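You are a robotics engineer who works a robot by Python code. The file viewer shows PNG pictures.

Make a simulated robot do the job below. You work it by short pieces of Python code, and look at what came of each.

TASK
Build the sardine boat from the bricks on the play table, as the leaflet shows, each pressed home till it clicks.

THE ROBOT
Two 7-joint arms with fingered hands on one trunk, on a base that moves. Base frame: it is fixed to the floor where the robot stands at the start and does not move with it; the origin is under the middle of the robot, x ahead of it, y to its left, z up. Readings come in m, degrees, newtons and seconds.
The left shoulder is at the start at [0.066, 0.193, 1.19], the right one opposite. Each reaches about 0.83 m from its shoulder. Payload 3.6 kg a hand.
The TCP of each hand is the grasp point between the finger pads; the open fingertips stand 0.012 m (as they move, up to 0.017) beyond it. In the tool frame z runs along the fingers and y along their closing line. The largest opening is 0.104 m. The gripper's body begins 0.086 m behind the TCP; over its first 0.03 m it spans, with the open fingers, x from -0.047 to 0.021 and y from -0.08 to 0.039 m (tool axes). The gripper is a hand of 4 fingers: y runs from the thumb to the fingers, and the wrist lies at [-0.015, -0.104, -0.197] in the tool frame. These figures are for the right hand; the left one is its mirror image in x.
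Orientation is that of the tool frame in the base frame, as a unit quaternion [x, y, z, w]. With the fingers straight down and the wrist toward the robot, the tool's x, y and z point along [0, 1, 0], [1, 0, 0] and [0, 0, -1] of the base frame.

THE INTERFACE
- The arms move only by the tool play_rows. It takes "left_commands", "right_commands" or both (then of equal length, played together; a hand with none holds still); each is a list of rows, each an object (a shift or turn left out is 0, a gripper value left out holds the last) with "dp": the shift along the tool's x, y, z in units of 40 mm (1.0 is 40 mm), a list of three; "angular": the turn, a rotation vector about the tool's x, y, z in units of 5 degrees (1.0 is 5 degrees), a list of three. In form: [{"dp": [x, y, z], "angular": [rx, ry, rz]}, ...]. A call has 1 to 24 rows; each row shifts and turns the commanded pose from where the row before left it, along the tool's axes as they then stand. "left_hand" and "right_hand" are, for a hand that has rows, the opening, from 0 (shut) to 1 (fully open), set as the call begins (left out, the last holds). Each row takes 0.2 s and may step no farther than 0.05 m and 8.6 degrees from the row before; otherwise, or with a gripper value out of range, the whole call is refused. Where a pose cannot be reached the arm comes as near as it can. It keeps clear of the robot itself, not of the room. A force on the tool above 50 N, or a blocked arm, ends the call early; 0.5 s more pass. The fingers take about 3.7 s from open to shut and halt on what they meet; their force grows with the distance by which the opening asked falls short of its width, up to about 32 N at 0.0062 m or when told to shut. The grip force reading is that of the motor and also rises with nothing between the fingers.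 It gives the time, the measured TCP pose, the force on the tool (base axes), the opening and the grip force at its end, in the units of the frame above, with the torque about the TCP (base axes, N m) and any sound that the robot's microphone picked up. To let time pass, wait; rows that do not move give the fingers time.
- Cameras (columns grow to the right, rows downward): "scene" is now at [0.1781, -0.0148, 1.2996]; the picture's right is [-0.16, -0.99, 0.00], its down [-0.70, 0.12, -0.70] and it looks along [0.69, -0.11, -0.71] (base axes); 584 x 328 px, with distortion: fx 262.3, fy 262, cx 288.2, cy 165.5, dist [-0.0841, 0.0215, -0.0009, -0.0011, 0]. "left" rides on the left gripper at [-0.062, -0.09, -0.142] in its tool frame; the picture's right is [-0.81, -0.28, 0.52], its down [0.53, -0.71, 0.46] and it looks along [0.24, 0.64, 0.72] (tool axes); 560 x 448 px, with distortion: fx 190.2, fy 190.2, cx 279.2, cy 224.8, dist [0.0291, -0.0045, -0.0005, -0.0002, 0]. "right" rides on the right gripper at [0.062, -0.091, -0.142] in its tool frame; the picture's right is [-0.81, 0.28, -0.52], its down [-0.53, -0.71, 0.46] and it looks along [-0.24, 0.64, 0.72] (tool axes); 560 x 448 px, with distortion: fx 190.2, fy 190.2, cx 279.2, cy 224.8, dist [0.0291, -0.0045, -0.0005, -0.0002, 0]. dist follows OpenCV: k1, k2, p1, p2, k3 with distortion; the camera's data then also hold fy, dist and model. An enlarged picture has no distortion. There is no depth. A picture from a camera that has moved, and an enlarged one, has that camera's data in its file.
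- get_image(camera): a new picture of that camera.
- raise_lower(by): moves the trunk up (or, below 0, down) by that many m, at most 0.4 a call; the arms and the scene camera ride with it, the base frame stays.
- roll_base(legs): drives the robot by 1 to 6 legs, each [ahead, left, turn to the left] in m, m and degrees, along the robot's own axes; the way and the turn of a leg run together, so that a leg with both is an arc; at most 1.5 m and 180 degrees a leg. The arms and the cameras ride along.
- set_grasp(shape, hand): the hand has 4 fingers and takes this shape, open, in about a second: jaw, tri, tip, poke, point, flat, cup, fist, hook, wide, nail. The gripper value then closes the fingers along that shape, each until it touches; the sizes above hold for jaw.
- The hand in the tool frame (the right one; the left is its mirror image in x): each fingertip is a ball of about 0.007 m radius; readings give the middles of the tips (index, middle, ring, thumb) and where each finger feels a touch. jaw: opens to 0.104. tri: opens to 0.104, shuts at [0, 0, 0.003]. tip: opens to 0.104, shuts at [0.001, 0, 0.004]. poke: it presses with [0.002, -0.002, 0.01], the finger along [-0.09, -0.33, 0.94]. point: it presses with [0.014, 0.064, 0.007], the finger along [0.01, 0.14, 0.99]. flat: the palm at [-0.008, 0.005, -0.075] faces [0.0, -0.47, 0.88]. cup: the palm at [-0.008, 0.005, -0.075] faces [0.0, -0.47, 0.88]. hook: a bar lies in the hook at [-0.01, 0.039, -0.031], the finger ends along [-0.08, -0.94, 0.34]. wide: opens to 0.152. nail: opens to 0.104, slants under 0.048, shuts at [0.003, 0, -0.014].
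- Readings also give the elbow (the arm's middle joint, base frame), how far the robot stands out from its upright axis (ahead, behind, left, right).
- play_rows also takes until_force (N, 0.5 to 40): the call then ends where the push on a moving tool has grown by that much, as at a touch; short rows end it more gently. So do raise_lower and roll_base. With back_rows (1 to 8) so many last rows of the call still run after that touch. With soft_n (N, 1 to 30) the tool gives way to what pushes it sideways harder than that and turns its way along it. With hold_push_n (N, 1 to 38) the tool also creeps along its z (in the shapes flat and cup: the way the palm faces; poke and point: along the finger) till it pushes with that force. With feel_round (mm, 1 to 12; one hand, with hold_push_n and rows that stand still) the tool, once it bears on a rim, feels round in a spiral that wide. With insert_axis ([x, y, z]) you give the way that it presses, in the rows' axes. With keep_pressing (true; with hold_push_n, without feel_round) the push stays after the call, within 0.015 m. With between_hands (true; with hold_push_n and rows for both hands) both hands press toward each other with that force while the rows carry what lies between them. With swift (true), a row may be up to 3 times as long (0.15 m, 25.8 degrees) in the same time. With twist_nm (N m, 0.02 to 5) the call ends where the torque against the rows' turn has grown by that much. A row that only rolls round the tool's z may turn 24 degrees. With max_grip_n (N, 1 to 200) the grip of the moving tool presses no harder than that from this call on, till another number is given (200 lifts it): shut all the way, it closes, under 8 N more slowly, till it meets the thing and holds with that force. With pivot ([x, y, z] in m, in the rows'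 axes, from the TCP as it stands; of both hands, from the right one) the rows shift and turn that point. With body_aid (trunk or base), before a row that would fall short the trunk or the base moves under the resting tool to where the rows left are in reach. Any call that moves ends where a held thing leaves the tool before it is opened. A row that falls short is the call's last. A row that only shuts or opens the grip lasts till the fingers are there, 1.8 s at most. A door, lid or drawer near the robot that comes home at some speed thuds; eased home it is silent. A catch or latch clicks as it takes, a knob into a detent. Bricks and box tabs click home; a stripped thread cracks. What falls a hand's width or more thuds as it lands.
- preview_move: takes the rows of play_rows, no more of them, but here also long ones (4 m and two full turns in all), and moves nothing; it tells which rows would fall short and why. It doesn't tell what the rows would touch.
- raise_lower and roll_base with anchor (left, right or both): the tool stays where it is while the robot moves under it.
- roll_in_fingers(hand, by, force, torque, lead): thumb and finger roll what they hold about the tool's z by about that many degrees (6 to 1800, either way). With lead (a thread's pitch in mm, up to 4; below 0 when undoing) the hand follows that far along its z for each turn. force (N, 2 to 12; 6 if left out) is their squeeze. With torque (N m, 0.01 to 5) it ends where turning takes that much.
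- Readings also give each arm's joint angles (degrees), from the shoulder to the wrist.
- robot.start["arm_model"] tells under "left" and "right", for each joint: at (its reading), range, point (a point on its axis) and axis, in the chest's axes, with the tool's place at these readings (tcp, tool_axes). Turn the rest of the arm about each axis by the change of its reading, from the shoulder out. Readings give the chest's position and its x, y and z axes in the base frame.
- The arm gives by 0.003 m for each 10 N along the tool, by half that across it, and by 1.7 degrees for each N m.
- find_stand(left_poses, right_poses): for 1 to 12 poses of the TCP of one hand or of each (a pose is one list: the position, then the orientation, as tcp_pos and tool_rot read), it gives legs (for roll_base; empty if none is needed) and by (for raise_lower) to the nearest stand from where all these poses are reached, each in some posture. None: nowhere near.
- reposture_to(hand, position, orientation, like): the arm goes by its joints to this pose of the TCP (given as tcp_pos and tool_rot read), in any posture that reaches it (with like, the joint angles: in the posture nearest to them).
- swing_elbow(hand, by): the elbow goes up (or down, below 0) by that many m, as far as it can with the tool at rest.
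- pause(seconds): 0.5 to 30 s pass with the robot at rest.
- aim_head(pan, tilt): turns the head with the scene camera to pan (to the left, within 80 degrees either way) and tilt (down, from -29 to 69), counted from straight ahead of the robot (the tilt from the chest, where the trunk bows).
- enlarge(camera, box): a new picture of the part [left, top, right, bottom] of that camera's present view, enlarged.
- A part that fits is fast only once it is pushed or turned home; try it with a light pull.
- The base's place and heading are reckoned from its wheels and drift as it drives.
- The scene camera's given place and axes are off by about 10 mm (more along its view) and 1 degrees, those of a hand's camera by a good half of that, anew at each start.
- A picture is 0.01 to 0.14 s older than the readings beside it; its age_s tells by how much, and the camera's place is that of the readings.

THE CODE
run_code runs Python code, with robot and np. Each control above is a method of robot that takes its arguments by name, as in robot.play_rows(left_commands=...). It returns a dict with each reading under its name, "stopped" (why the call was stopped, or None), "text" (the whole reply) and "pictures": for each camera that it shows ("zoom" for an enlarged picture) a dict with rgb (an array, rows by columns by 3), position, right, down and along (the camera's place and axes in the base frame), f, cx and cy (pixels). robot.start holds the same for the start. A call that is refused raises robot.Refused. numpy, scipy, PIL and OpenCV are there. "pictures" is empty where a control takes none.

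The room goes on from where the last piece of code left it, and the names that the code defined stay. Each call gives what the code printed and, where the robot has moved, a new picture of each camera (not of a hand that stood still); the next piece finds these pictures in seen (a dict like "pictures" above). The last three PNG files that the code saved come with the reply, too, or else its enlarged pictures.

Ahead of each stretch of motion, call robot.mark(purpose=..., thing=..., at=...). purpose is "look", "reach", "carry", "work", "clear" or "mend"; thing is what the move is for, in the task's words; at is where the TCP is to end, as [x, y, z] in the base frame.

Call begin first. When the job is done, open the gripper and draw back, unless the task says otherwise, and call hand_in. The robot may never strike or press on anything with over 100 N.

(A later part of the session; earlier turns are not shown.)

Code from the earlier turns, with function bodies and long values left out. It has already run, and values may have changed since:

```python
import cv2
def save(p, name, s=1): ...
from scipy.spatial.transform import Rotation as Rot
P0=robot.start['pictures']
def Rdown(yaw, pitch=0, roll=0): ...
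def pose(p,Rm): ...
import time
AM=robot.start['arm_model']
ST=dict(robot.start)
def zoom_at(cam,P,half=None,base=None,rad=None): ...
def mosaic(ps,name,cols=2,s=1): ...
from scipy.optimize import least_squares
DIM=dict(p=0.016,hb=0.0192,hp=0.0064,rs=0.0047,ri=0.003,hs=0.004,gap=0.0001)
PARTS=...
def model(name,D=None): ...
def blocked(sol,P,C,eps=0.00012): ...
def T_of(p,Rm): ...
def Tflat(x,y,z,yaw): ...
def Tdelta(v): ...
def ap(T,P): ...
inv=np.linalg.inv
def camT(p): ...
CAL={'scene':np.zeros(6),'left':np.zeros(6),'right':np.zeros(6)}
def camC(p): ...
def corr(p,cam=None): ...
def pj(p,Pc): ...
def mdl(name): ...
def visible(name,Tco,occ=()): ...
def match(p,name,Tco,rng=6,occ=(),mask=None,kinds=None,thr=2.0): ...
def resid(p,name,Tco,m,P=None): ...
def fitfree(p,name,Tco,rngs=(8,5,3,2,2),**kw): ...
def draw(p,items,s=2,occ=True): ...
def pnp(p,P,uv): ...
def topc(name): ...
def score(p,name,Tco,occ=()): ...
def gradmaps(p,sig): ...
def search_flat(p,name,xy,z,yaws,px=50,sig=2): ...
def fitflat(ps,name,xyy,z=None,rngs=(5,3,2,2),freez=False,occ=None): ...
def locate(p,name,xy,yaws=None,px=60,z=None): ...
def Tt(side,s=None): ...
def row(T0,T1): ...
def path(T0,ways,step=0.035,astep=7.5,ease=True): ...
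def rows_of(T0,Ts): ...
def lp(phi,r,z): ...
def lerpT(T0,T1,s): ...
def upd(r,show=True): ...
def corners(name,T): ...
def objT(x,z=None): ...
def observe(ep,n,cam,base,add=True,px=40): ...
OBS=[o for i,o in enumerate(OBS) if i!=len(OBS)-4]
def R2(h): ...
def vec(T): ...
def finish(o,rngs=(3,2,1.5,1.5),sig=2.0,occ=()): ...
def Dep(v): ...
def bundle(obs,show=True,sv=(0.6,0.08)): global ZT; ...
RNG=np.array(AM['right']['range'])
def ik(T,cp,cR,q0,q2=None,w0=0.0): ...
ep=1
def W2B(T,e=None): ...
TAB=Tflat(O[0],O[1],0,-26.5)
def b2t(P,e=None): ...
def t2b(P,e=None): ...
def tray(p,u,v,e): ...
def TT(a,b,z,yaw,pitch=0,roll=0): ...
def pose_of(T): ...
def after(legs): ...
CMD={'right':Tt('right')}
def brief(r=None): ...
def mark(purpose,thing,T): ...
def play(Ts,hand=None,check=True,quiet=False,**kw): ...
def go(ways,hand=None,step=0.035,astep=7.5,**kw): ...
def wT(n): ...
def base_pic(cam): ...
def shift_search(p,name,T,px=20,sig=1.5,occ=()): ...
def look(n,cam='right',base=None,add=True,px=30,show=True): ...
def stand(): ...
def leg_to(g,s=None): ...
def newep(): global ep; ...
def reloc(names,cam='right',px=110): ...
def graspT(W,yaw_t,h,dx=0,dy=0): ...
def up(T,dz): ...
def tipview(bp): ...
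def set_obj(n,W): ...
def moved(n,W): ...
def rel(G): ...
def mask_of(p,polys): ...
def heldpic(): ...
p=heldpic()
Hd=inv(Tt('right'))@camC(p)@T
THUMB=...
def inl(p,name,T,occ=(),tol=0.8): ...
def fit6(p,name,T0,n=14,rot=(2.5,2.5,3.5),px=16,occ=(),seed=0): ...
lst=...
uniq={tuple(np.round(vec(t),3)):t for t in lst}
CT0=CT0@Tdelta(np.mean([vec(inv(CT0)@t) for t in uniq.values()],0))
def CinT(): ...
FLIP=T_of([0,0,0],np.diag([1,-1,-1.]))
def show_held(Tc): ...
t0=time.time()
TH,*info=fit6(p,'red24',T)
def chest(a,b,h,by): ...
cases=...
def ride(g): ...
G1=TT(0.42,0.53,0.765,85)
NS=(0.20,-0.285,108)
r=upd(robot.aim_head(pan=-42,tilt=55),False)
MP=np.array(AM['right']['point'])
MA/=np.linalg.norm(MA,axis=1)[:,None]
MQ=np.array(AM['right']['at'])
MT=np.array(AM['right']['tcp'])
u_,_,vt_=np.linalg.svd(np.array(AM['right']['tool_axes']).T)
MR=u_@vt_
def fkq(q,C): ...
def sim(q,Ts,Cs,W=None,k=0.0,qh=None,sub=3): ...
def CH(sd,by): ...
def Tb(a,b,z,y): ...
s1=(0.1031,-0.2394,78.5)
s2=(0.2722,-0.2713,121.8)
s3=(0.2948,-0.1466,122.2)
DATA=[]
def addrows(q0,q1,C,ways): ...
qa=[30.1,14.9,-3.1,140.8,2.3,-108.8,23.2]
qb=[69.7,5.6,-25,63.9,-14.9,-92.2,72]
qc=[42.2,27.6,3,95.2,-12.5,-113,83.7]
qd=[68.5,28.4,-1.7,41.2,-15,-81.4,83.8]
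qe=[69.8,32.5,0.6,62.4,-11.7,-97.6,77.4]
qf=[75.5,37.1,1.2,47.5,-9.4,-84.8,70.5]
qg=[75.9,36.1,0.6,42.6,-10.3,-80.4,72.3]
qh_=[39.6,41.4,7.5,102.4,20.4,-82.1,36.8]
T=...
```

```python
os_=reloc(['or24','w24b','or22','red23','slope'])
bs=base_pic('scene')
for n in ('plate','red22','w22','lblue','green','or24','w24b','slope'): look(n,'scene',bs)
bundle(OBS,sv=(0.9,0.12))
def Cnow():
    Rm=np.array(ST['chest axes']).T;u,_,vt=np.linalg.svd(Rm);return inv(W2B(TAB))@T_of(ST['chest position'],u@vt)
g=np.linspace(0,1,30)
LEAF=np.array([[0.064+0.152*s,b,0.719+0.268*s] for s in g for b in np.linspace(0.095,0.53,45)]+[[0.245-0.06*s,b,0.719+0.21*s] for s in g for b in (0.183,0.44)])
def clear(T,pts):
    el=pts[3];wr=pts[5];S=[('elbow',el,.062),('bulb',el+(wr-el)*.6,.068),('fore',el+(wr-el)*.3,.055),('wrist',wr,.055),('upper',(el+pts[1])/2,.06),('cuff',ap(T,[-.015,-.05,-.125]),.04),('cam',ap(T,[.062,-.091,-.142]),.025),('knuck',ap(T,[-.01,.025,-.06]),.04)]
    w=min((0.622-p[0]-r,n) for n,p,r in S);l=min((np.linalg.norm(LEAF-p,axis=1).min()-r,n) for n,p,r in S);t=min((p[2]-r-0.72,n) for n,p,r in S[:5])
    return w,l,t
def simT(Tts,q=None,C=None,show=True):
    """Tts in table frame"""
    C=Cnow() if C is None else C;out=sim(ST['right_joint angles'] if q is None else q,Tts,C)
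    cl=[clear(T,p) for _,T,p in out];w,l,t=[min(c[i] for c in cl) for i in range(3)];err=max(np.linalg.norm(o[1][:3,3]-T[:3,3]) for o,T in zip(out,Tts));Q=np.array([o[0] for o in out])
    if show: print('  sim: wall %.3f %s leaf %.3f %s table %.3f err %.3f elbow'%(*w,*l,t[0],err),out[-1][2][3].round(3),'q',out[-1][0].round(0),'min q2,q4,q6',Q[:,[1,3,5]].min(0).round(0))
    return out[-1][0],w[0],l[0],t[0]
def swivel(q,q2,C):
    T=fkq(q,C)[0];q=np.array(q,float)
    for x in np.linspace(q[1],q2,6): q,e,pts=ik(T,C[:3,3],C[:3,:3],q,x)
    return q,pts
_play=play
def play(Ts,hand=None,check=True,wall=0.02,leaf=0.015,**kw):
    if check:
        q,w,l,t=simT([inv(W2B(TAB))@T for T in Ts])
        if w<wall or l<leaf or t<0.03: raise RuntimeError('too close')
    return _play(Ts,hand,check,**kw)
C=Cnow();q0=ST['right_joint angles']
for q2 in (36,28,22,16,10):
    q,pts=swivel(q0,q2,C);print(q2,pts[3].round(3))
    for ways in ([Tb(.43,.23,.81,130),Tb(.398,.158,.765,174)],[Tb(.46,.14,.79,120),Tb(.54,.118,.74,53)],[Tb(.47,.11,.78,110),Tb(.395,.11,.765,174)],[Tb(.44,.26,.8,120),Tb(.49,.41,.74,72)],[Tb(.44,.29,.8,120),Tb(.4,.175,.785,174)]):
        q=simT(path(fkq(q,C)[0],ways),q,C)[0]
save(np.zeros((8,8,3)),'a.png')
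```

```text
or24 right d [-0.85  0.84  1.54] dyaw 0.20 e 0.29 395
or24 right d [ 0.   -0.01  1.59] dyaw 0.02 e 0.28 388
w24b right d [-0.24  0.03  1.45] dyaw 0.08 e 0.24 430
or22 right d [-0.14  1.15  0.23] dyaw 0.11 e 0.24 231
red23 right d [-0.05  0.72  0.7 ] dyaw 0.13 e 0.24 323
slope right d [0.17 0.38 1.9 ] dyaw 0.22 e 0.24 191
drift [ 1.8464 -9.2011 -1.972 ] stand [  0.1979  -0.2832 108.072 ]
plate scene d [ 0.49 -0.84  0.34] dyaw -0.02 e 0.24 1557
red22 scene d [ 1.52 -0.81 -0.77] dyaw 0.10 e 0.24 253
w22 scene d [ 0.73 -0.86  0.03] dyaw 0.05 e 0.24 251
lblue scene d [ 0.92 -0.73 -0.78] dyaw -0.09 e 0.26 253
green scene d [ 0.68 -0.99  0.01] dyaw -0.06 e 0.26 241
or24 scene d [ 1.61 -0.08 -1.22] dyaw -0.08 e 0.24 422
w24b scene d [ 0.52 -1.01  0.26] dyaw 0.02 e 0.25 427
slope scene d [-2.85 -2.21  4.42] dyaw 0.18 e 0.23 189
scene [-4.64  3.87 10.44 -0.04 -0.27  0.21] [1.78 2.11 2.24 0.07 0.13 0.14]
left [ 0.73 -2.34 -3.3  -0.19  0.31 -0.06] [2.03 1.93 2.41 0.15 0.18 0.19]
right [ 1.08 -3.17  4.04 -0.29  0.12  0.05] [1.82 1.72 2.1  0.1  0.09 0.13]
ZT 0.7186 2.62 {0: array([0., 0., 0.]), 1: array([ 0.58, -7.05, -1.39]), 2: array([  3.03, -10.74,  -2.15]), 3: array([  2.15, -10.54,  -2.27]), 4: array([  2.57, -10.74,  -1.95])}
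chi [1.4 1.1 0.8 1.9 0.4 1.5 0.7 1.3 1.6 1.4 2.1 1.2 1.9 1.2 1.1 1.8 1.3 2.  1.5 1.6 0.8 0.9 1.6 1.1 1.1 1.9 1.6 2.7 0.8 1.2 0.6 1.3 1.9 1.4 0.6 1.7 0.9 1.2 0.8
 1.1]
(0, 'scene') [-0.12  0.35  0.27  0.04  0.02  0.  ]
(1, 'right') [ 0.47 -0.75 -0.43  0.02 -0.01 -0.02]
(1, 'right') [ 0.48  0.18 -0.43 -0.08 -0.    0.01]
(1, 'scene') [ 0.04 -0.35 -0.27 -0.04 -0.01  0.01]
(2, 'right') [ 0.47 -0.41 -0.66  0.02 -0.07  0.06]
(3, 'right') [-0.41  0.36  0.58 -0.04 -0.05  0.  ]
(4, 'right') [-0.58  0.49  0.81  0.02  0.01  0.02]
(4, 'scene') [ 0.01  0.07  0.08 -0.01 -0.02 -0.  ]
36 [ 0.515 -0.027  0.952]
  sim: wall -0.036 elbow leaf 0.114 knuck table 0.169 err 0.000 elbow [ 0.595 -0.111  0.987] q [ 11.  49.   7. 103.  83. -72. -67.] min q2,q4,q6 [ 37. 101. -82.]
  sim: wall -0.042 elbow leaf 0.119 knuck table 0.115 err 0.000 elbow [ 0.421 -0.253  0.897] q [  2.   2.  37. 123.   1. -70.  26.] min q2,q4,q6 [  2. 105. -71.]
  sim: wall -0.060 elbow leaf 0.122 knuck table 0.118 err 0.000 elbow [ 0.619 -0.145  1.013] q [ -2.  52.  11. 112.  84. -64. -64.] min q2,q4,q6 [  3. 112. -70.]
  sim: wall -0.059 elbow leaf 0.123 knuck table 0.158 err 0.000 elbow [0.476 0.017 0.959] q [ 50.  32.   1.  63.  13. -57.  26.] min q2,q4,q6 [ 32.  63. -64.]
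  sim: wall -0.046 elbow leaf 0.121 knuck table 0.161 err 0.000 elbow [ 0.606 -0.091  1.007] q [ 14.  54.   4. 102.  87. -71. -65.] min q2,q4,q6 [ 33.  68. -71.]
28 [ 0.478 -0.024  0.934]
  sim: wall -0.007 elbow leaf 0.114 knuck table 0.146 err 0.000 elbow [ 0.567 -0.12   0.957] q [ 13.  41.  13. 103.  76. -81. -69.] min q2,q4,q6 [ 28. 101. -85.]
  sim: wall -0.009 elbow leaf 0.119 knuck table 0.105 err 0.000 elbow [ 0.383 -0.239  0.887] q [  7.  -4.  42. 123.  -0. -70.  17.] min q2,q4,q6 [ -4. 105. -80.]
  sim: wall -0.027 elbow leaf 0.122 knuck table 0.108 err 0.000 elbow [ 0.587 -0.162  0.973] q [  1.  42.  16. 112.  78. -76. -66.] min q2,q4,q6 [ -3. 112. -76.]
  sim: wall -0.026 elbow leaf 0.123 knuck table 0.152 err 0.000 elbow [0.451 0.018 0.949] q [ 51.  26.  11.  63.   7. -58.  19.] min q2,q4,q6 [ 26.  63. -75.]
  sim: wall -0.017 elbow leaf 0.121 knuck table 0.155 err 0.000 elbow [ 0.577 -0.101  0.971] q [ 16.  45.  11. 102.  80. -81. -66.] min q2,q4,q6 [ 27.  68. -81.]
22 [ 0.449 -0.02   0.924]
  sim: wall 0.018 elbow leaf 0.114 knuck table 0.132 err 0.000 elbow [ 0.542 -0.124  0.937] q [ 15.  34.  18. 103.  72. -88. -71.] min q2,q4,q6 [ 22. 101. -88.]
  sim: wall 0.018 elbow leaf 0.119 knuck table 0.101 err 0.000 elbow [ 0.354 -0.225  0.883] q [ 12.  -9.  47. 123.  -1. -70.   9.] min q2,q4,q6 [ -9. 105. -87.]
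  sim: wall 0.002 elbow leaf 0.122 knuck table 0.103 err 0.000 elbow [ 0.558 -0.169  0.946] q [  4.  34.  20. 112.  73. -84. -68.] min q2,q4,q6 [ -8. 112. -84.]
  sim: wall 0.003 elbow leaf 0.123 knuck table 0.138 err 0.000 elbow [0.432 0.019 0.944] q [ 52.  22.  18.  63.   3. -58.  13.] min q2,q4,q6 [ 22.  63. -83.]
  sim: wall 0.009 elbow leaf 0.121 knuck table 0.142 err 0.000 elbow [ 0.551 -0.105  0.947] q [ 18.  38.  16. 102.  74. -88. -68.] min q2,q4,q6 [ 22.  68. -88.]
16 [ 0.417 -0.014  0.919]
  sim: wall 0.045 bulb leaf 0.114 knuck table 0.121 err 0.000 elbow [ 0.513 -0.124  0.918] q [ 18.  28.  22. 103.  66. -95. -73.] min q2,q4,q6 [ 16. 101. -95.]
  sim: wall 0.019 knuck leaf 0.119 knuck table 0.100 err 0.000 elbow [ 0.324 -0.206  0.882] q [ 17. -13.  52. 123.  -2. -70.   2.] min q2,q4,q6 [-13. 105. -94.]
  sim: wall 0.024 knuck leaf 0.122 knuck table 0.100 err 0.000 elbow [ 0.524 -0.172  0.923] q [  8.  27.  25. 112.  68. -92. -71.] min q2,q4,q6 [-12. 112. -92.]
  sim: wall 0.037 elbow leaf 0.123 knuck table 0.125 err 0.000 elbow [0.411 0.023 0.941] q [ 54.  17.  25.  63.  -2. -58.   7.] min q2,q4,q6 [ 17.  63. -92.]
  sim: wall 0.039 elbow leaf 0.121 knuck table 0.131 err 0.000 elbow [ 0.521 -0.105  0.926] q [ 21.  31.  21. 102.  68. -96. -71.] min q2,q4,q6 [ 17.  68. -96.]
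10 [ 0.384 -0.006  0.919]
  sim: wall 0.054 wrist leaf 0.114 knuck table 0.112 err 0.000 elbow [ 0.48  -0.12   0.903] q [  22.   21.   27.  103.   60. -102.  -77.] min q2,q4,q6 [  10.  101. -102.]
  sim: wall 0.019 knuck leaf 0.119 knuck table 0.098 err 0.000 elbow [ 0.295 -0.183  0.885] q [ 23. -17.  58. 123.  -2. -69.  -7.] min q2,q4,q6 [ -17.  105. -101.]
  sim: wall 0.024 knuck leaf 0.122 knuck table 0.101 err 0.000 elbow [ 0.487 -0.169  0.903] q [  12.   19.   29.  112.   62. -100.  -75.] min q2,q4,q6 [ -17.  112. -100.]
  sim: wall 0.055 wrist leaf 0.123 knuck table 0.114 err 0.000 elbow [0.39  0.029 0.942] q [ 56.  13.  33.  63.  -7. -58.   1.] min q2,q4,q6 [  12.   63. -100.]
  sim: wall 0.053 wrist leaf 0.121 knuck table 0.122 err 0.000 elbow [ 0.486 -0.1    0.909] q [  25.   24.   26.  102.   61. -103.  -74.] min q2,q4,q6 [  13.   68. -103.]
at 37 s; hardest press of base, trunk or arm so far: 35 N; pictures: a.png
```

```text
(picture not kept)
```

```python
def posture(Tt_,ea,C=None,q0=None,q2min=8):
    C=Cnow() if C is None else C;q0=ST['right_joint angles'] if q0 is None else q0
    q=sim(q0,path(fkq(q0,C)[0],[Tt_]),C)[-1][0]
    def f(q):
        T,pts,_=fkq(q,C);return np.r_[vec(inv(Tt_)@T)*[1,1,1,3,3,3],(pts[3][0]-ea)*30,max(0,q2min-q[1])*2,max(0,-107-q[5])*2]
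    return least_squares(f,np.clip(q,RNG[:,0]+.1,RNG[:,1]-.1),bounds=(RNG[:,0],RNG[:,1])).x
def jplan(T,ea,q2min=8):
    C=Cnow();Tt_=inv(W2B(TAB))@T;q0=np.array(ST['right_joint angles']);q=posture(Tt_,ea,q2min=q2min)
    out=[fkq(q0+(q-q0)*s,C) for s in np.linspace(0,1,21)];cl=[clear(T_,p) for T_,p,_ in out];w,l,t=[min(c[i] for c in cl) for i in range(3)]
    P=np.array([o[0][:3,3] for o in out]);tilt=max(np.degrees(np.arccos(min(1,-o[0][2,2]))) for o in out)
    print('  jplan q',q.round(0),'elbow',out[-1][1][3].round(3),'wall %.3f %s leaf %.3f %s table %.3f tilt %.0f'%(*w,*l,t[0],tilt));print('  tcp',[tuple(float(v) for v in x) for x in P[::4].round(3)])
    return q,w[0],l[0],P
def jmove(T,ea,zmin=0.77,wall=0.02,leaf=0.02,q2min=8):
    q,w,l,P=jplan(T,ea,q2min)
    if w<wall or l<leaf or P[:,2].min()<zmin: raise RuntimeError('too close')
    ps=pose_of(T);r=upd(robot.reposture_to(hand='right',position=ps[:3],orientation=ps[3:],like=[float(x) for x in q]),False);CMD['right']=T if not r['stopped'] else Tt('right');brief(r);return r
hp,hb=0.0062,0.0192
LAY={'red24':(-.016,0,hp),'red22':(.032,0,hp),'w24a':(.032,0,hp+hb),'w24b':(-.032,0,hp+hb),'or22':(-.048,0,hp+2*hb),'or24':(0,0,hp+2*hb),'green':(.016,0,2*hp+2*hb),'slope':(.048,0,hp+2*hb),'w22':(-.032,0,2*hp+2*hb),'lblue':(-.032,0,2*hp+3*hb),'red23':(-.024,0,2*hp+4*hb),'black':(-.04,-.008,3*hp+4*hb)}
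def layT(n): return T_of(LAY[n],np.eye(3))
def placeT(n,Wp,Hd,yaw_t=177):
    best=None;nx,ny,_,kind=PARTS[n]
    for k in ([0] if kind=='slope' else range(4) if nx==ny else (0,2)):
        G=Wp@layT(n)@Tflat(0,0,0,90*k)@inv(Hd);Tt_=inv(W2B(TAB))@G;d=abs((np.degrees(np.arctan2(Tt_[1,1],Tt_[0,1]))-yaw_t+180)%360-180)
        if best is None or d<best[0]:best=(d,G)
    return best[1]
def held(n,T0=None,mask=None):
    global TH,Hd
    p=heldpic();p['mask']=mask_of(p,[THUMB] if mask is None else mask);TH,*info=fit6(p,n,TH if T0 is None else T0);print('  fit',info);Hd=show_held(TH);return p
p=held('red24');save(draw(p,[('red24',TH)],1),'a.png')
G=placeT('red24',wT('plate'),Hd)
mark('carry','red 2x4 brick',G)
r=jmove(up(G,0.045),0.49)
```

```text
fit [298.7499219610909, 0.2565680366043998, 19, array([0.  , 0.01, 0.01, 0.  , 0.01, 0.01])]
held: bottom centre in tool [ 0.38 -1.2  19.52] rot [-0.15  0.05 -1.49]
  jplan q [  22.   23.   27.  106.   63. -104.  -74.] elbow [ 0.49  -0.116  0.908] wall 0.044 elbow leaf 0.121 knuck table 0.126 tilt 15
  tcp [(0.48, 0.342, 0.854), (0.46, 0.298, 0.826), (0.443, 0.256, 0.808), (0.428, 0.218, 0.796), (0.413, 0.185, 0.79), (0.399, 0.156, 0.789)]
t 39.8 tcp_t [0.3992 0.1557 0.7891] yaw_t 175.6 elbow_t [ 0.5   -0.118  0.913] q [20.5, 25.5, 25.8, 106.3, 64.6, -102.2, -72.6]
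  F [-0.3, 0.3, 0.8] M [-0.01, 0.05, -0.01] open 0.022 grip 32.2 tips [[0.0103, 0.0175, 0.0037], [-0.0069, 0.0189, 0.0039], [-0.0256, -0.0043, -0.0659], [0.0017, -0.0211, 0.003]]
  > right_touch: [[0.0103, 0.014, 0.0032], [-0.0076, 0.0147, 0.0031], -, [0.0023, -0.0173, 0.0028]]
  > hardest press of base, trunk or arm so far: 35 N
  > stops so far: 1
at 40 s; hardest press of base, trunk or arm so far: 35 N; pictures: scene, right, a.png
```

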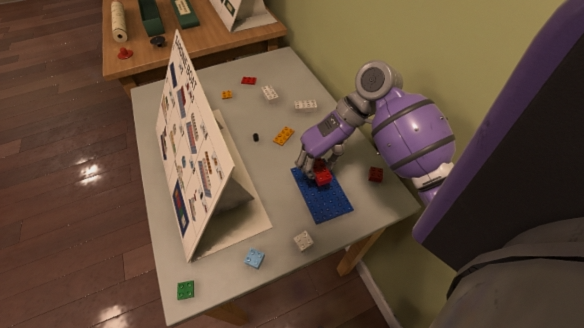

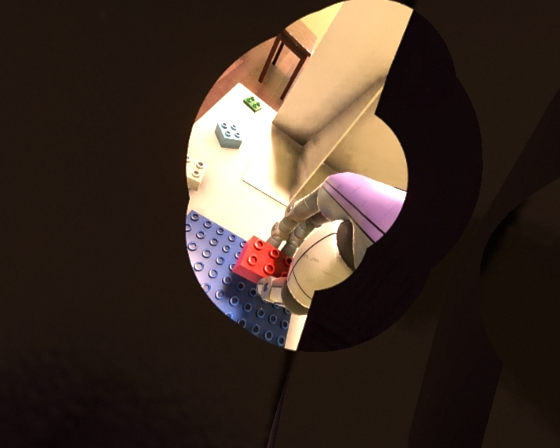

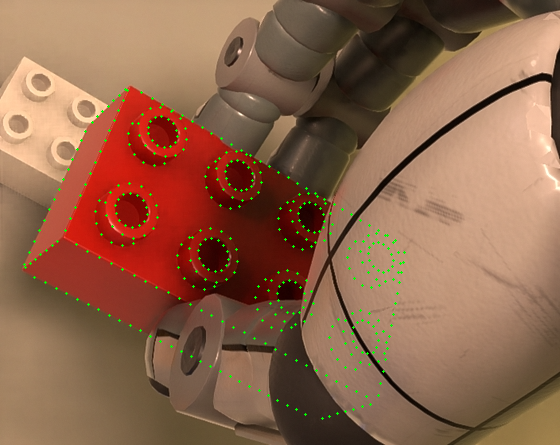

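```python
def camdepth(q):
    T,pts,_=fkq(q,np.eye(4));c=ap(T,[.062,-.088,-.142]);d=pts[5]-pts[4];d/=np.linalg.norm(d);s=(c-pts[5])@d;return round(s,3),round(np.linalg.norm(c-pts[5]-s*d),3)
for q6 in (-110,-102,-95,-90,-85,-80,-70):
    q=list(ST['right_joint angles']);q[5]=q6;print(q6,camdepth(q))
CT0[:3,3]=[0.062,-0.0905,-0.142]
BUILT=[]
def warp_mask(p,p0,m0):
    H,W=p['rgb'].shape[:2];u,v=np.meshgrid(np.arange(W),np.arange(H));u=(u-p['cx'])/p['f']*p0['f']+p0['cx'];v=(v-p['cy'])/p['f']*p0['f']+p0['cy']
    return m0[np.clip(v,0,m0.shape[0]-1).astype(int),np.clip(u,0,m0.shape[1]-1).astype(int)]
HANDPOLY=[(254,283),(268,274),(286,276),(289,258),(268,246),(267,228),(290,195),(328,172),(560,180),(560,448),(440,448),(420,365),(345,295),(305,320),(282,308),(260,306)]
HANDMASK=mask_of(P0['right'],[HANDPOLY])
def fit_asm(p,T0,extra_occ=(),px=14,flat=False,parts=None):
    """rigid fit of plate + built bricks"""
    items=[('plate',np.eye(4))]+[(n,layT(n)) for n in BUILT]
    def occ(T,i): return [(n,T@L) for j,(n,L) in enumerate(items) if j!=i and n!='plate']+list(extra_occ)
    T=shift_search(p,'plate',T0,px,occ=occ(T0,0))
    use=[i for i,(n,L) in enumerate(items) if parts is None or n in parts]
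    for rg in (5,3,2,1.5,1.5):
        ms={i:match(p,items[i][0],T@items[i][1],rg,occ=occ(T,i)) for i in use}
        fun=lambda v:np.concatenate([resid(p,items[i][0],T@Tdelta(v)@items[i][1],ms[i]) for i in use]+[v*0.05,vec(inv(T0)@T@Tdelta(v))[3:5]*3])
        v=least_squares(fun,np.zeros(6),loss='cauchy',f_scale=max(.5,rg/4)).x;r=fun(v);T=T@Tdelta(v)
    return T,round(float(np.median(abs(r))),2),len(r)
def asm_items(T): return [('plate',T)]+[(n,T@layT(n)) for n in BUILT]
def asm_pic(cam,n=None,Hc=None):
    bp=base_pic(cam);Wp=wT('plate');pts=np.concatenate([corners('plate',Wp)]+[corners(k,Wp@layT(k)) for k in BUILT]);p=zoom_at(cam,pts,base=bp)
    if cam=='right': p['mask']=warp_mask(p,bp,HANDMASK)
    T,e,k=fit_asm(p,inv(camC(p))@Wp,[(n,Hc)] if n else (),px=14 if cam=='right' else 9);print('  plate',cam,'e',e,k,'d',vec(inv(Wp)@camC(p)@T).round(2));return p,T
def sym_err(n,Trel):
    nx,ny,_,kind=PARTS[n]
    return min((vec(inv(layT(n))@Trel@Tflat(0,0,0,90*k)) for k in ([0] if kind=='slope' else range(4) if nx==ny else (0,2))),key=lambda v:abs(v[5]))
def measure(n,scene=True):
    global MEAS
    ph=held(n);pp,Tp=asm_pic('right',n,TH);Trel=inv(Tp)@TH;print('HAND  err',sym_err(n,Trel).round(2))
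    ims=[draw(ph,[(n,TH)],1),draw(pp,asm_items(Tp)+[(n,TH)],1)]
    MEAS=dict(Trel=Trel,Tp=Tp,pp=pp,ph=ph,Wcmd=CMD['right']@CinT()@Tp)
    if scene:
        ps,Ts=asm_pic('scene');pb=zoom_at('scene',corners(n,camC(ps)@Ts@Trel),base=base_pic('scene'))
        T=shift_search(pb,n,Ts@Trel,3)
        for rg in (2,1.5,1.5):
            m=match(pb,n,T,rg);f=lambda v:Ts@T_of(np.r_[v[:2],0]*1e-3,np.eye(3))@Trel@Tflat(0,0,0,v[2]);v=least_squares(lambda v:np.r_[resid(pb,n,f(v),m),v*.01],np.zeros(3),loss='cauchy',f_scale=.5).x;T=f(v)
        print('SCENE err',sym_err(n,inv(Ts)@T).round(2));ims+=[draw(pb,[(n,T)],1),pb];MEAS.update(Ts=Ts,ps=ps,pb=pb)
    mosaic(ims,'a.png',2)
measure('red24')
```

```text
-110 (np.float64(-0.093), np.float64(0.024))
-102 (np.float64(-0.089), np.float64(0.037))
-95 (np.float64(-0.084), np.float64(0.047))
-90 (np.float64(-0.08), np.float64(0.054))
-85 (np.float64(-0.074), np.float64(0.061))
-80 (np.float64(-0.069), np.float64(0.067))
-70 (np.float64(-0.056), np.float64(0.078))
  fit [290.91342011835764, 0.2697067607925514, 18, array([0.  , 0.  , 0.  , 0.  , 0.  , 0.01])]
held: bottom centre in tool [ 1.07 -2.33 19.75] rot [ 0.03  0.27 -1.36]
  plate right e 0.25 648 d [ 2.51  4.21 -0.96  0.18 -0.12 -0.05]
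HAND  err [-0.41 -1.27 44.67  0.18 -0.22  0.06]
  plate scene e 0.25 1356 d [ 0.02  0.16  0.21  0.06  0.11 -0.03]
SCENE err [-0.35 -1.31 44.67  0.18 -0.22  0.02]
at 40 s; hardest press of base, trunk or arm so far: 35 N; pictures: a.png
```

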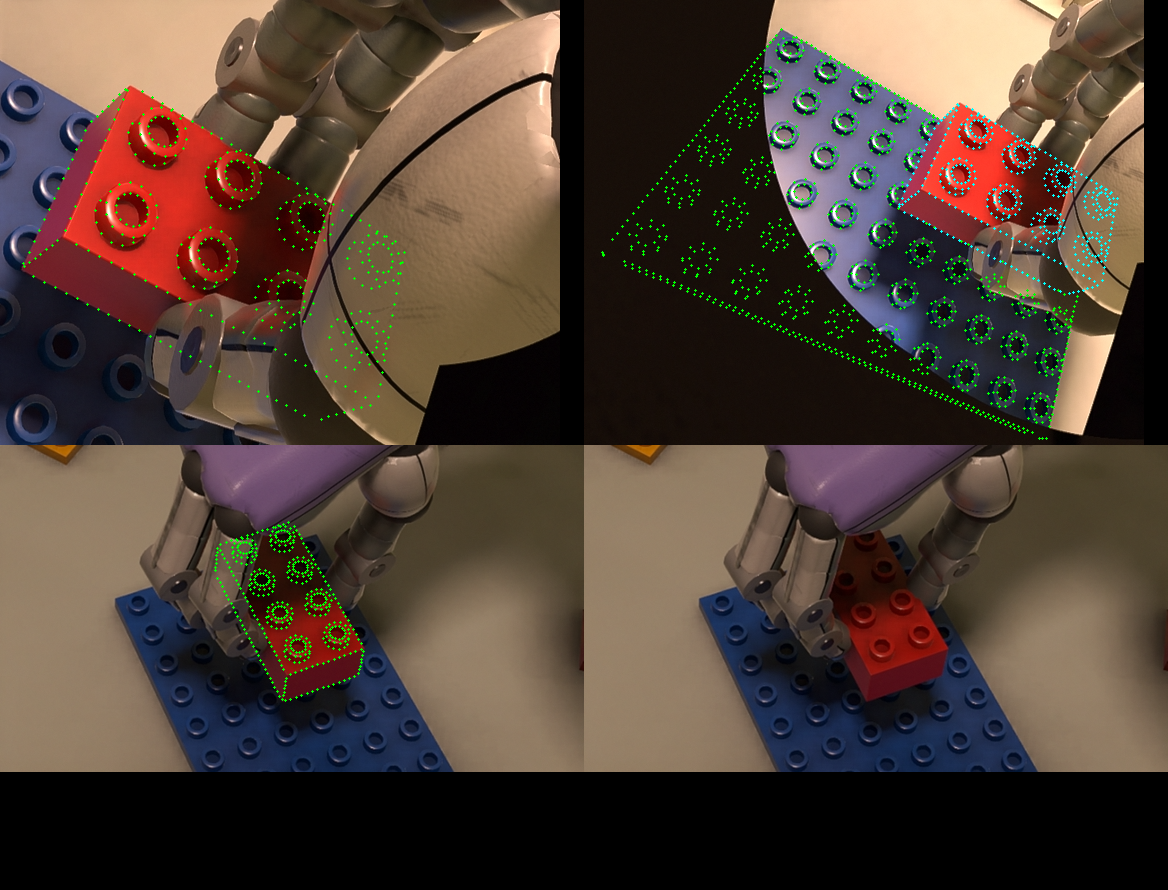

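```python
def add_plate_obs(p,T,occ=()):
    o=dict(p=p,name='plate',key=(ep,'plate'),T=T);finish(o,rngs=(1.5,),occ=list(occ)+asm_items(T)[1:]);OBS.append(o)
add_plate_obs(MEAS['pp'],MEAS['Tp'],[('red24',TH)]); look('lblue',px=45)
def aimT(n,dz,tilt=1.0):
    """command pose that puts the held part dz above its seat, from the last measurement"""
    Trel=MEAS['Trel'];nx,ny,_,kind=PARTS[n]
    L=min((layT(n)@Tflat(0,0,dz,90*k) for k in ([0] if kind=='slope' else range(4) if nx==ny else (0,2))),key=lambda L:abs(vec(inv(L)@Trel)[5]))
    return CMD['right']@Hd@inv(Trel)@L@inv(Hd)
r=go([aimT('red24',0.008)],step=0.015)
measure('red24')
```

```text
lblue right d [ 1.67 -3.75 -1.94] dyaw -0.07 e 0.25 240
  sim: wall 0.052 bulb leaf 0.112 knuck table 0.127 err 0.000 elbow [ 0.495 -0.125  0.909] q [ 19.  24.  25. 101.  63. -98. -78.] min q2,q4,q6 [  24.  101. -101.]
t 41.1 tcp_t [0.4002 0.1545 0.7533] yaw_t 175.5 elbow_t [ 0.509 -0.127  0.917] q [17.9, 26.8, 22.4, 101.3, 65.2, -94.5, -76.7]
  F [-0.8, 0.4, 0.1] M [0.01, 0.0, 0.02] open 0.022 grip 31.8 tips [[0.0103, 0.0175, 0.0037], [-0.0069, 0.0189, 0.0039], [-0.0256, -0.0043, -0.0659], [0.0017, -0.0211, 0.003]]
  > right_touch: [[0.0098, 0.0138, 0.004], [-0.0085, 0.0153, 0.0034], -, [0.0029, -0.0175, 0.0028]]
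  > hardest press of base, trunk or arm so far: 35 N
  > stops so far: 1
  fit [298.9687900456296, 0.26052235645864247, 19, array([0.02, 0.02, 0.02, 0.04, 0.04, 0.03])]
held: bottom centre in tool [ 1.09 -2.34 19.69] rot [-0.07  0.24 -1.23]
  plate right e 0.71 873 d [ 1.27  4.04 -2.65  1.2   0.11  0.5 ]
HAND  err [-0.84 -0.38  9.68 -1.27  0.05 -0.75]
  plate scene e 0.25 1305 d [-0.1   0.24 -0.15  0.11  0.05 -0.06]
SCENE err [ 0.05 -0.93  9.68 -1.27  0.06  0.11]
at 41 s; hardest press of base, trunk or arm so far: 35 N; pictures: scene, right, a.png
```

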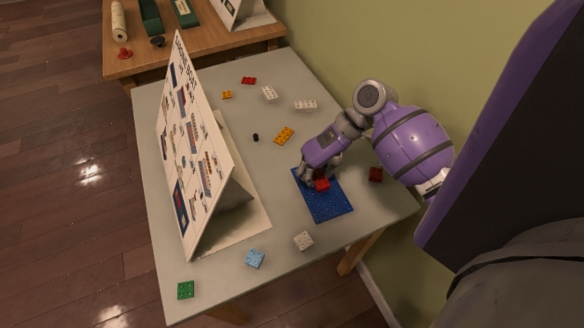

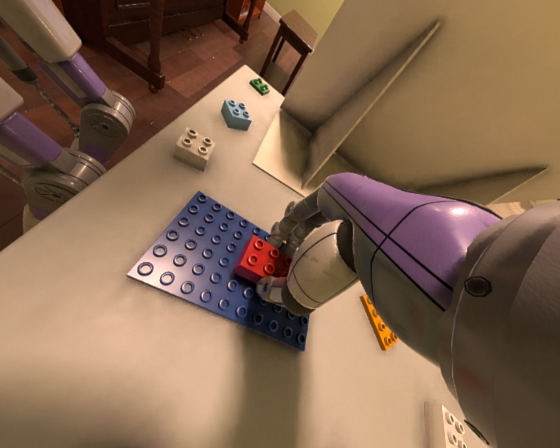

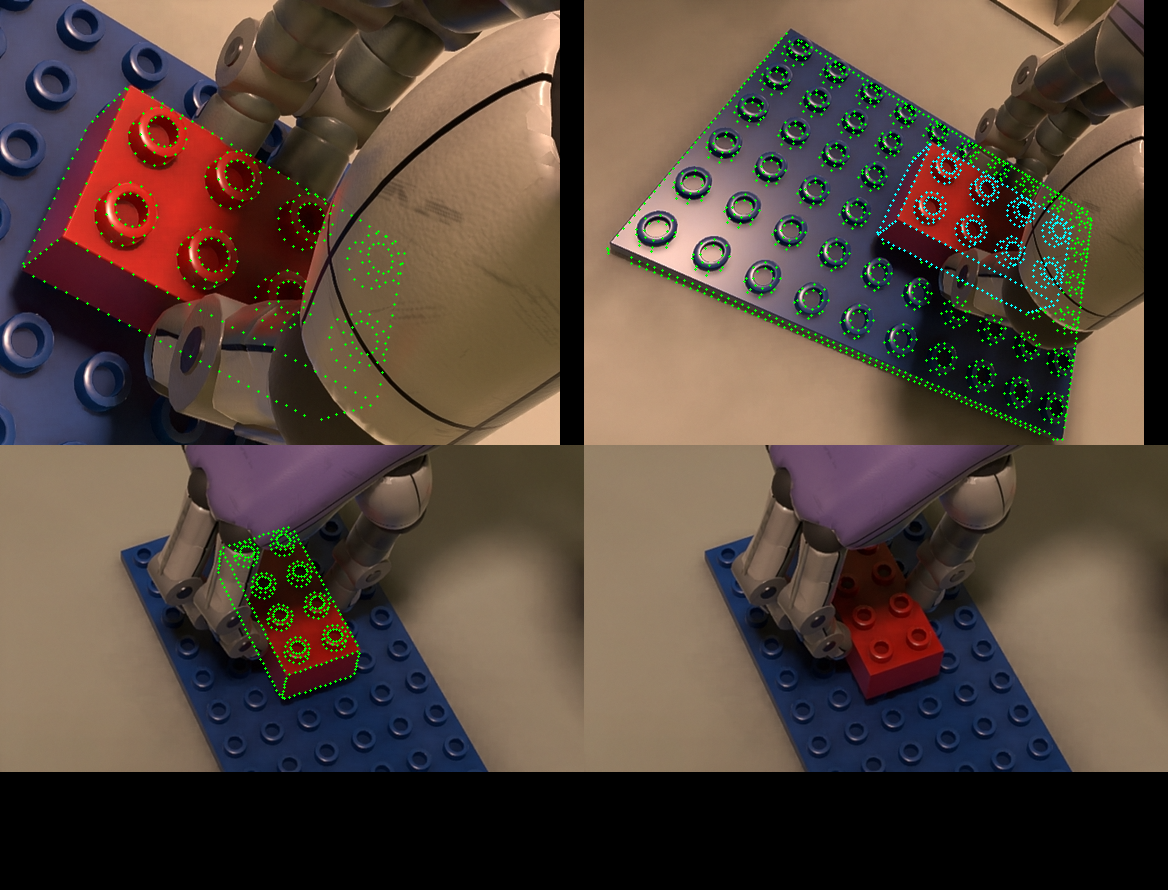

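```python
bp=base_pic('right')
for n in ('w22','lblue','green'): look(n,base=bp,px=45)
bundle(OBS,sv=(0.9,0.12))
def fit_asm_ms(p,T0,extra_occ=(),px=14):
    best=None;rg=np.random.default_rng(1)
    for i in range(6):
        T=T0.copy() if i==0 else T0@Tdelta(np.r_[rg.normal(size=3)*1.5,0,0,rg.normal()*0.4])
        T,e,k=fit_asm(p,T,extra_occ,px)
        if best is None or e<best[1]: best=(T,e,k)
        if e<0.29: break
    return best
def asm_pic(cam,n=None,Hc=None):
    bp=base_pic(cam);Wp=wT('plate');pts=np.concatenate([corners('plate',Wp)]+[corners(k,Wp@layT(k)) for k in BUILT]);p=zoom_at(cam,pts,base=bp)
    if cam=='right': p['mask']=warp_mask(p,bp,HANDMASK)
    T,e,k=fit_asm_ms(p,inv(camC(p))@Wp,[(n,Hc)] if n else (),px=14 if cam=='right' else 9);print('  plate',cam,'e',e,k,'d',vec(inv(Wp)@camC(p)@T).round(2));return p,T
measure('red24')
```

```text
w22 right d [ 2.3  -2.54 -1.77] dyaw 0.05 e 0.25 244
lblue right d [ 1.56 -2.23 -2.15] dyaw 0.03 e 0.24 237
green right d [ 1.71 -2.19 -1.73] dyaw 0.04 e 0.24 218
scene [-2.58  3.23 10.72 -0.04 -0.29  0.19] [1.16 1.82 2.11 0.07 0.13 0.14]
left [ 1.95 -3.66 -3.58 -0.21  0.3  -0.09] [1.77 1.62 2.26 0.14 0.18 0.18]
right [ 3.03 -3.11  4.74 -0.27  0.1   0.03] [1.47 1.23 1.98 0.09 0.09 0.12]
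ZT 0.71873 2.61 {0: array([0., 0., 0.]), 1: array([ 1.61, -6.62, -1.39]), 2: array([  3.49, -10.98,  -2.15]), 3: array([  2.7 , -10.85,  -2.27]), 4: array([  4.13, -10.26,  -1.98])}
chi [1.5 0.7 1.3 1.6 1.4 2.1 1.2 1.9 1.2 1.1 1.9 1.3 2.  1.5 1.6 0.8 0.9 1.6 1.1 1.1 1.9 1.6 2.7 0.7 1.3 0.6 1.3 1.9 1.4 0.6 1.6 0.9 1.2 0.8 1.1 0.7 1.  0.8 1.3
 0.5]
(1, 'right') [-0.16 -0.39 -0.05 -0.08 -0.    0.  ]
(1, 'scene') [ 0.07 -0.05 -0.51 -0.04 -0.02  0.  ]
(2, 'right') [ 0.31 -0.27 -0.43  0.01 -0.07  0.05]
(3, 'right') [-0.57  0.5   0.8  -0.05 -0.05 -0.  ]
(4, 'right') [ 0.99 -0.12  0.03  0.13  0.07 -0.01]
(4, 'right') [ 0.5  -1.15 -1.22 -0.05 -0.08  0.02]
(4, 'right') [-0.5   1.04  0.98 -0.    0.02  0.04]
(4, 'scene') [ 0.2  -0.12  0.17 -0.01 -0.    0.01]
  fit [299.5732364063951, 0.26243937069682277, 18, array([0.  , 0.01, 0.01, 0.01, 0.01, 0.  ])]
held: bottom centre in tool [-0.63 -1.34 19.21] rot [-0.08  0.2  -1.27]
  plate right e 0.25 955 d [-0.44  0.18 -1.    0.07  0.01 -0.05]
HAND  err [-0.81 -0.28  8.4  -0.15  0.19 -0.18]
  plate scene e 0.25 1291 d [ 0.04 -0.14  0.02  0.08  0.07 -0.06]
SCENE err [-0.64 -0.14  8.4  -0.15  0.19 -0.23]
at 41 s; hardest press of base, trunk or arm so far: 35 N; pictures: a.png
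```

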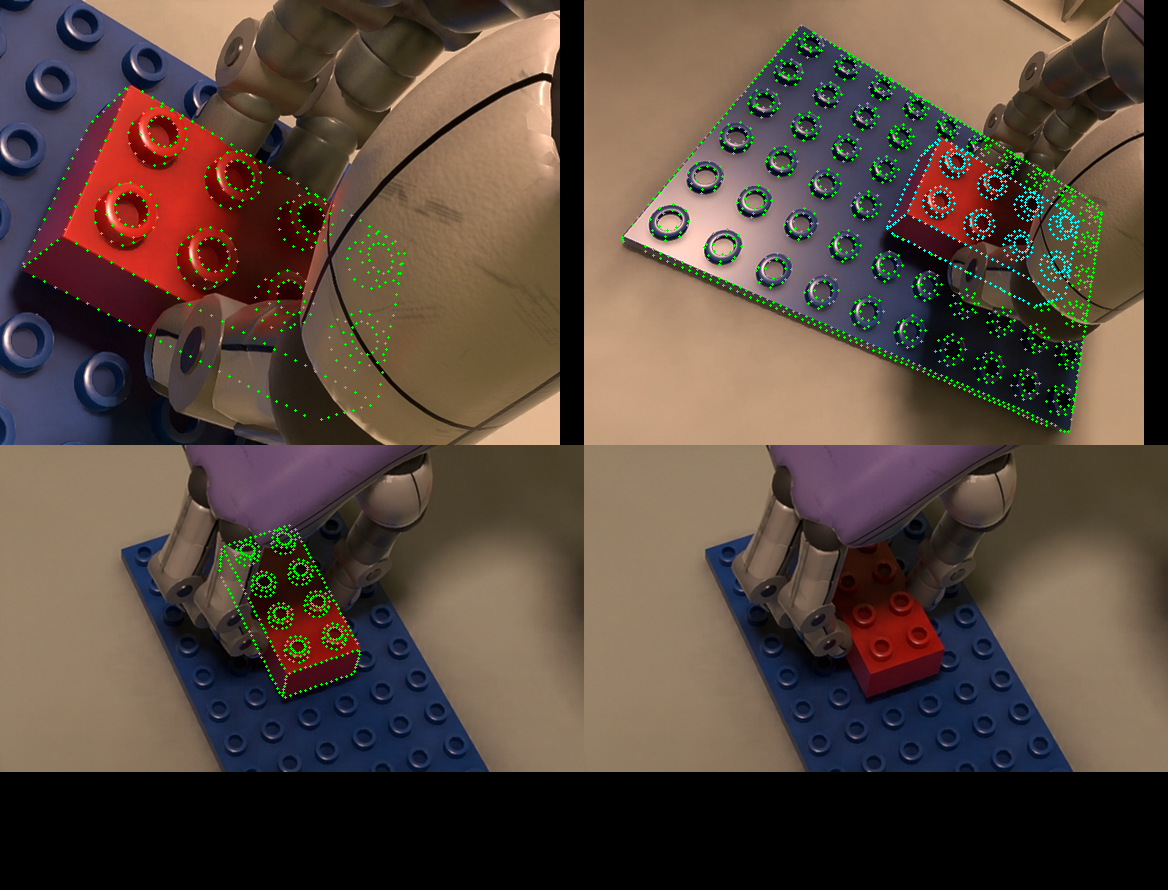

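```python
mark('work','red 2x4 brick',aimT('red24',0))
r=play([aimT('red24',z*1e-3) for z in (6,4.8,3.6,2.4,1.2,0,-1)],until_force=6)
measure('red24')
```

```text
sim: wall 0.049 bulb leaf 0.109 knuck table 0.133 err 0.000 elbow [ 0.506 -0.128  0.915] q [ 18.  27.  22. 100.  65. -94. -78.] min q2,q4,q6 [ 27. 100. -94.]
t 43.0 tcp_t [0.3997 0.1542 0.7471] yaw_t 175.6 elbow_t [ 0.506 -0.131  0.914] q [17.6, 26.6, 22.2, 100.7, 65.0, -93.8, -77.4]
  F [0.1, -0.5, 1.5] M [-0.03, 0.01, -0.01] open 0.022 grip 31.8 tips [[0.0103, 0.0175, 0.0037], [-0.0069, 0.0189, 0.0039], [-0.0256, -0.0043, -0.0659], [0.0017, -0.0211, 0.003]]
  > right_touch: [[0.0102, 0.0139, 0.0041], [-0.0078, 0.0148, 0.0028], -, [0.0021, -0.0167, 0.0029]]
  > hardest press of base, trunk or arm so far: 35 N
  > stops so far: 1
  > stopped in row 7 (right hand): the force on the tool changed by as much as was asked; the commanded pose now lies on the row's line, as far along as the tool got
  fit [298.9069633578504, 0.25921992946639333, 19, array([0.  , 0.  , 0.01, 0.02, 0.01, 0.01])]
held: bottom centre in tool [-0.56 -1.29 19.17] rot [-0.06  0.42 -1.31]
  plate right e 0.25 934 d [ 0.28 -0.07  0.72  0.05 -0.02 -0.22]
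HAND  err [-0.19 -0.03  3.21 -0.11 -0.02  0.  ]
  plate scene e 0.25 1300 d [ 0.92 -0.16  0.12  0.11  0.07 -0.17]
SCENE err [ 0.01  0.03  3.21 -0.11 -0.02 -0.18]
at 43 s; hardest press of base, trunk or arm so far: 35 N; pictures: scene, right, a.png
```

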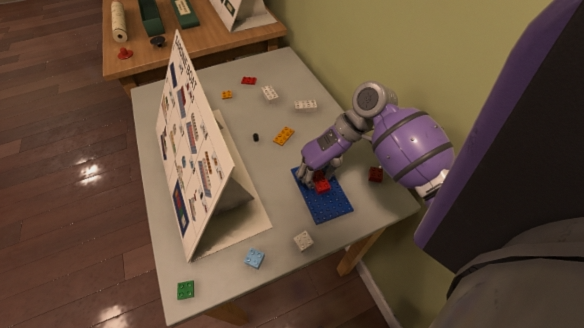

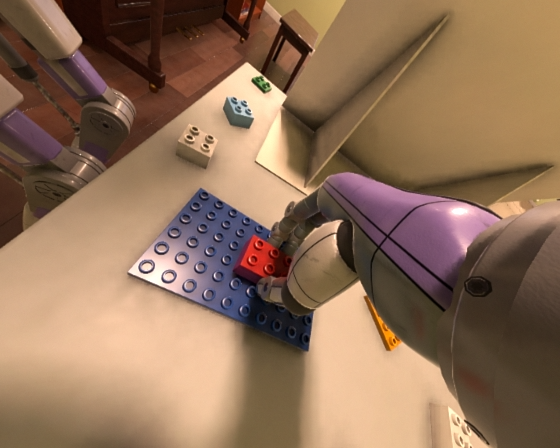

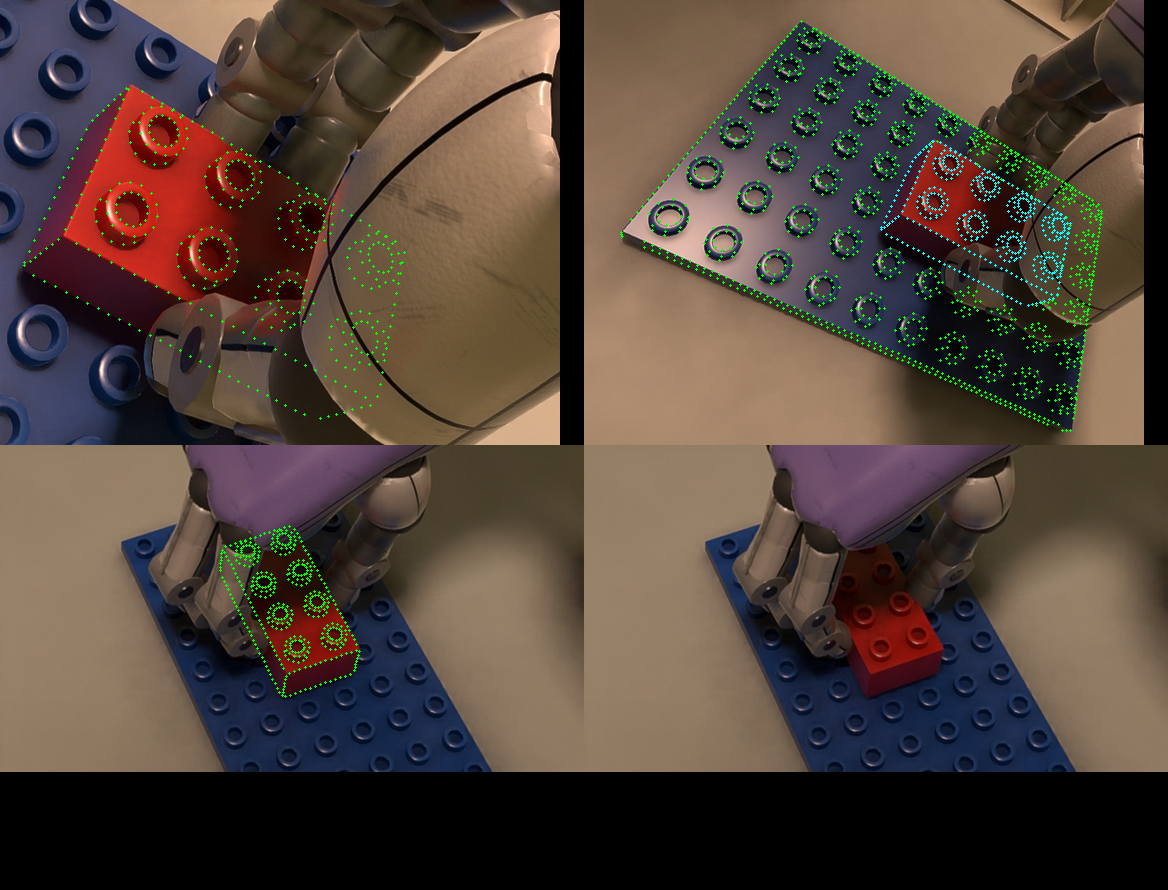

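```python
r=play([up(CMD['right'],-0.0015*(i+1)) for i in range(10)],until_force=30,check=False)
measure('red24')
```

```text
t 45.3 tcp_t [0.3997 0.1545 0.7428] yaw_t 175.6 elbow_t [ 0.509 -0.129  0.915] q [18.0, 26.7, 21.6, 99.3, 64.9, -93.2, -78.1]
  F [-2.7, -3.4, 25.3] M [-0.08, 0.03, 0.02] open 0.022 grip 31.8 tips [[0.0103, 0.0175, 0.0037], [-0.0069, 0.0189, 0.0039], [-0.0256, -0.0043, -0.0659], [0.0017, -0.0211, 0.003]]
  > right_touch: [[0.0101, 0.014, 0.0043], [-0.0067, 0.015, 0.0034], -, [0.002, -0.0172, 0.0028]]
  > heard: click
  > hardest press of base, trunk or arm so far: 35 N
  > stops so far: 1
  fit [302.45073721446204, 0.2567197350906296, 18, array([0.  , 0.01, 0.01, 0.01, 0.01, 0.01])]
held: bottom centre in tool [-0.12 -1.3  17.76] rot [-0.16  0.35 -1.2 ]
  plate right e 0.25 924 d [ 1.93 -0.54 -0.42  0.06  0.03 -0.11]
HAND  err [-0.25 -0.08 -0.18 -0.2  -0.07  0.02]
  plate scene e 0.25 1291 d [ 0.77 -0.16  0.03  0.11  0.09 -0.19]
SCENE err [-0.02 -0.   -0.18 -0.2  -0.07 -0.11]
at 45 s; hardest press of base, trunk or arm so far: 35 N; pictures: scene, right, a.png
```

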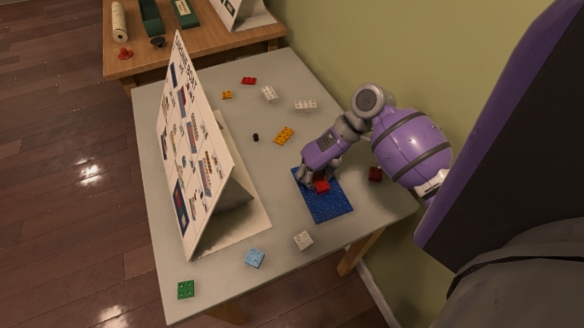

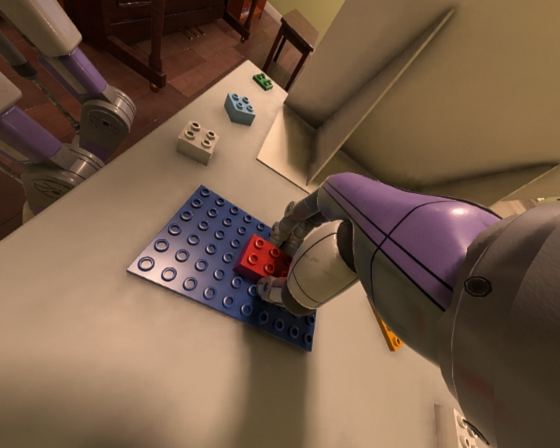

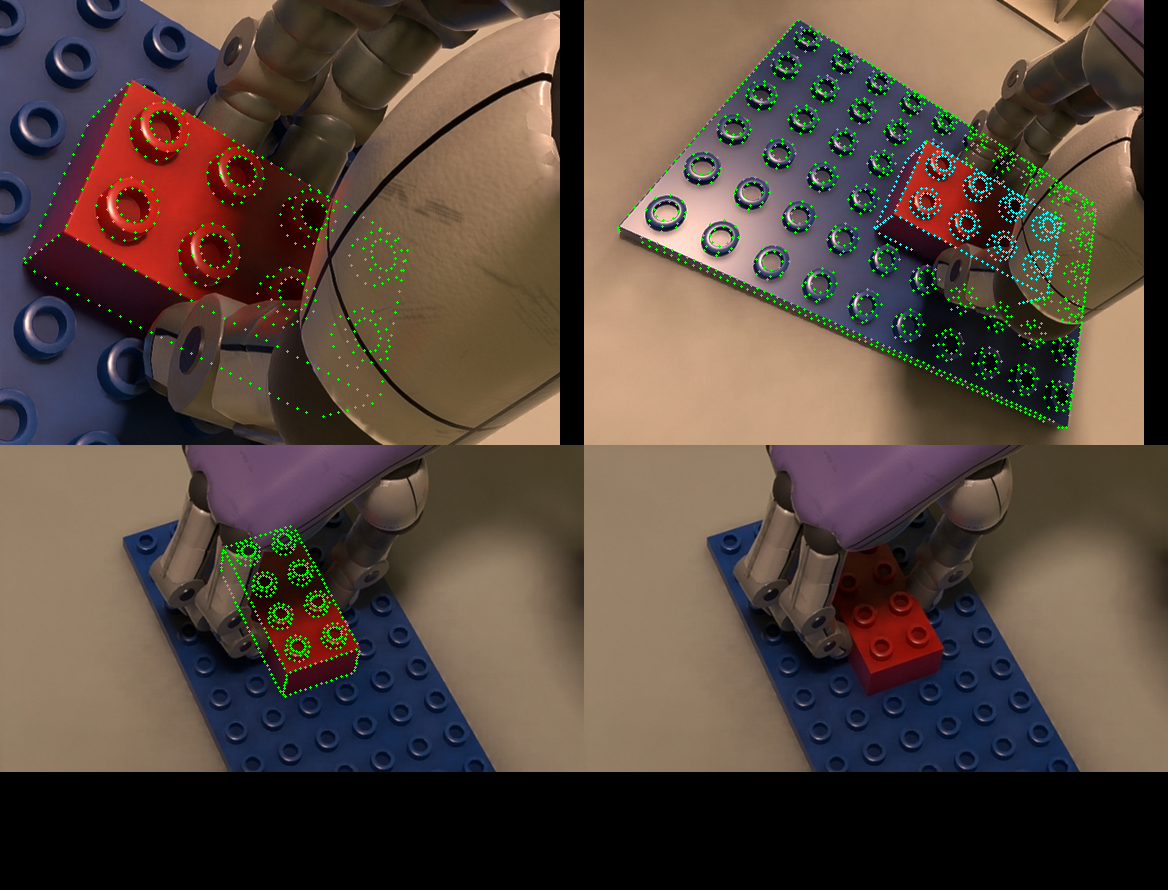

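```python
Ts_before=MEAS['Ts'].copy()
r=play([up(CMD['right'],z) for z in (0.005,0.0095,0.012,0.0135)],check=False)
measure('red24'); print('plate moved (scene)',vec(inv(Ts_before)@MEAS['Ts']).round(2))
```

```text
t 46.4 tcp_t [0.3986 0.1537 0.7467] yaw_t 175.6 elbow_t [ 0.505 -0.129  0.914] q [17.9, 27.0, 21.6, 100.2, 65.1, -93.7, -77.1]
  F [0.7, 0.1, -1.1] M [0.0, -0.01, -0.02] open 0.022 grip 32.0 tips [[0.0103, 0.0175, 0.0037], [-0.0069, 0.0189, 0.0039], [-0.0256, -0.0043, -0.0659], [0.0005, -0.0206, 0.003]]
  > right_touch: [[0.0087, 0.0138, 0.0048], [-0.0078, 0.0146, 0.0032], -, [0.0003, -0.0173, 0.0033]]
  > hardest press of base, trunk or arm so far: 35 N
  > stops so far: 1
  fit [293.3326908488519, 0.2732594414268318, 19, array([0.  , 0.  , 0.01, 0.01, 0.  , 0.01])]
held: bottom centre in tool [-0.99 -1.11 19.21] rot [-0.04  0.04 -3.01]
  plate right e 0.4 893 d [ 0.36  0.6   0.96  0.03 -0.61  1.76]
HAND  err [-0.23  0.11  0.72  0.06  0.43 -0.05]
  plate scene e 0.25 1310 d [0.12 0.11 2.23 0.4  0.11 1.63]
SCENE err [ 0.21 -0.19  0.72  0.06  0.43  0.05]
plate moved (scene) [0.49 0.12 3.1  0.31 0.11 1.81]
at 46 s; hardest press of base, trunk or arm so far: 35 N; pictures: scene, right, a.png
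```

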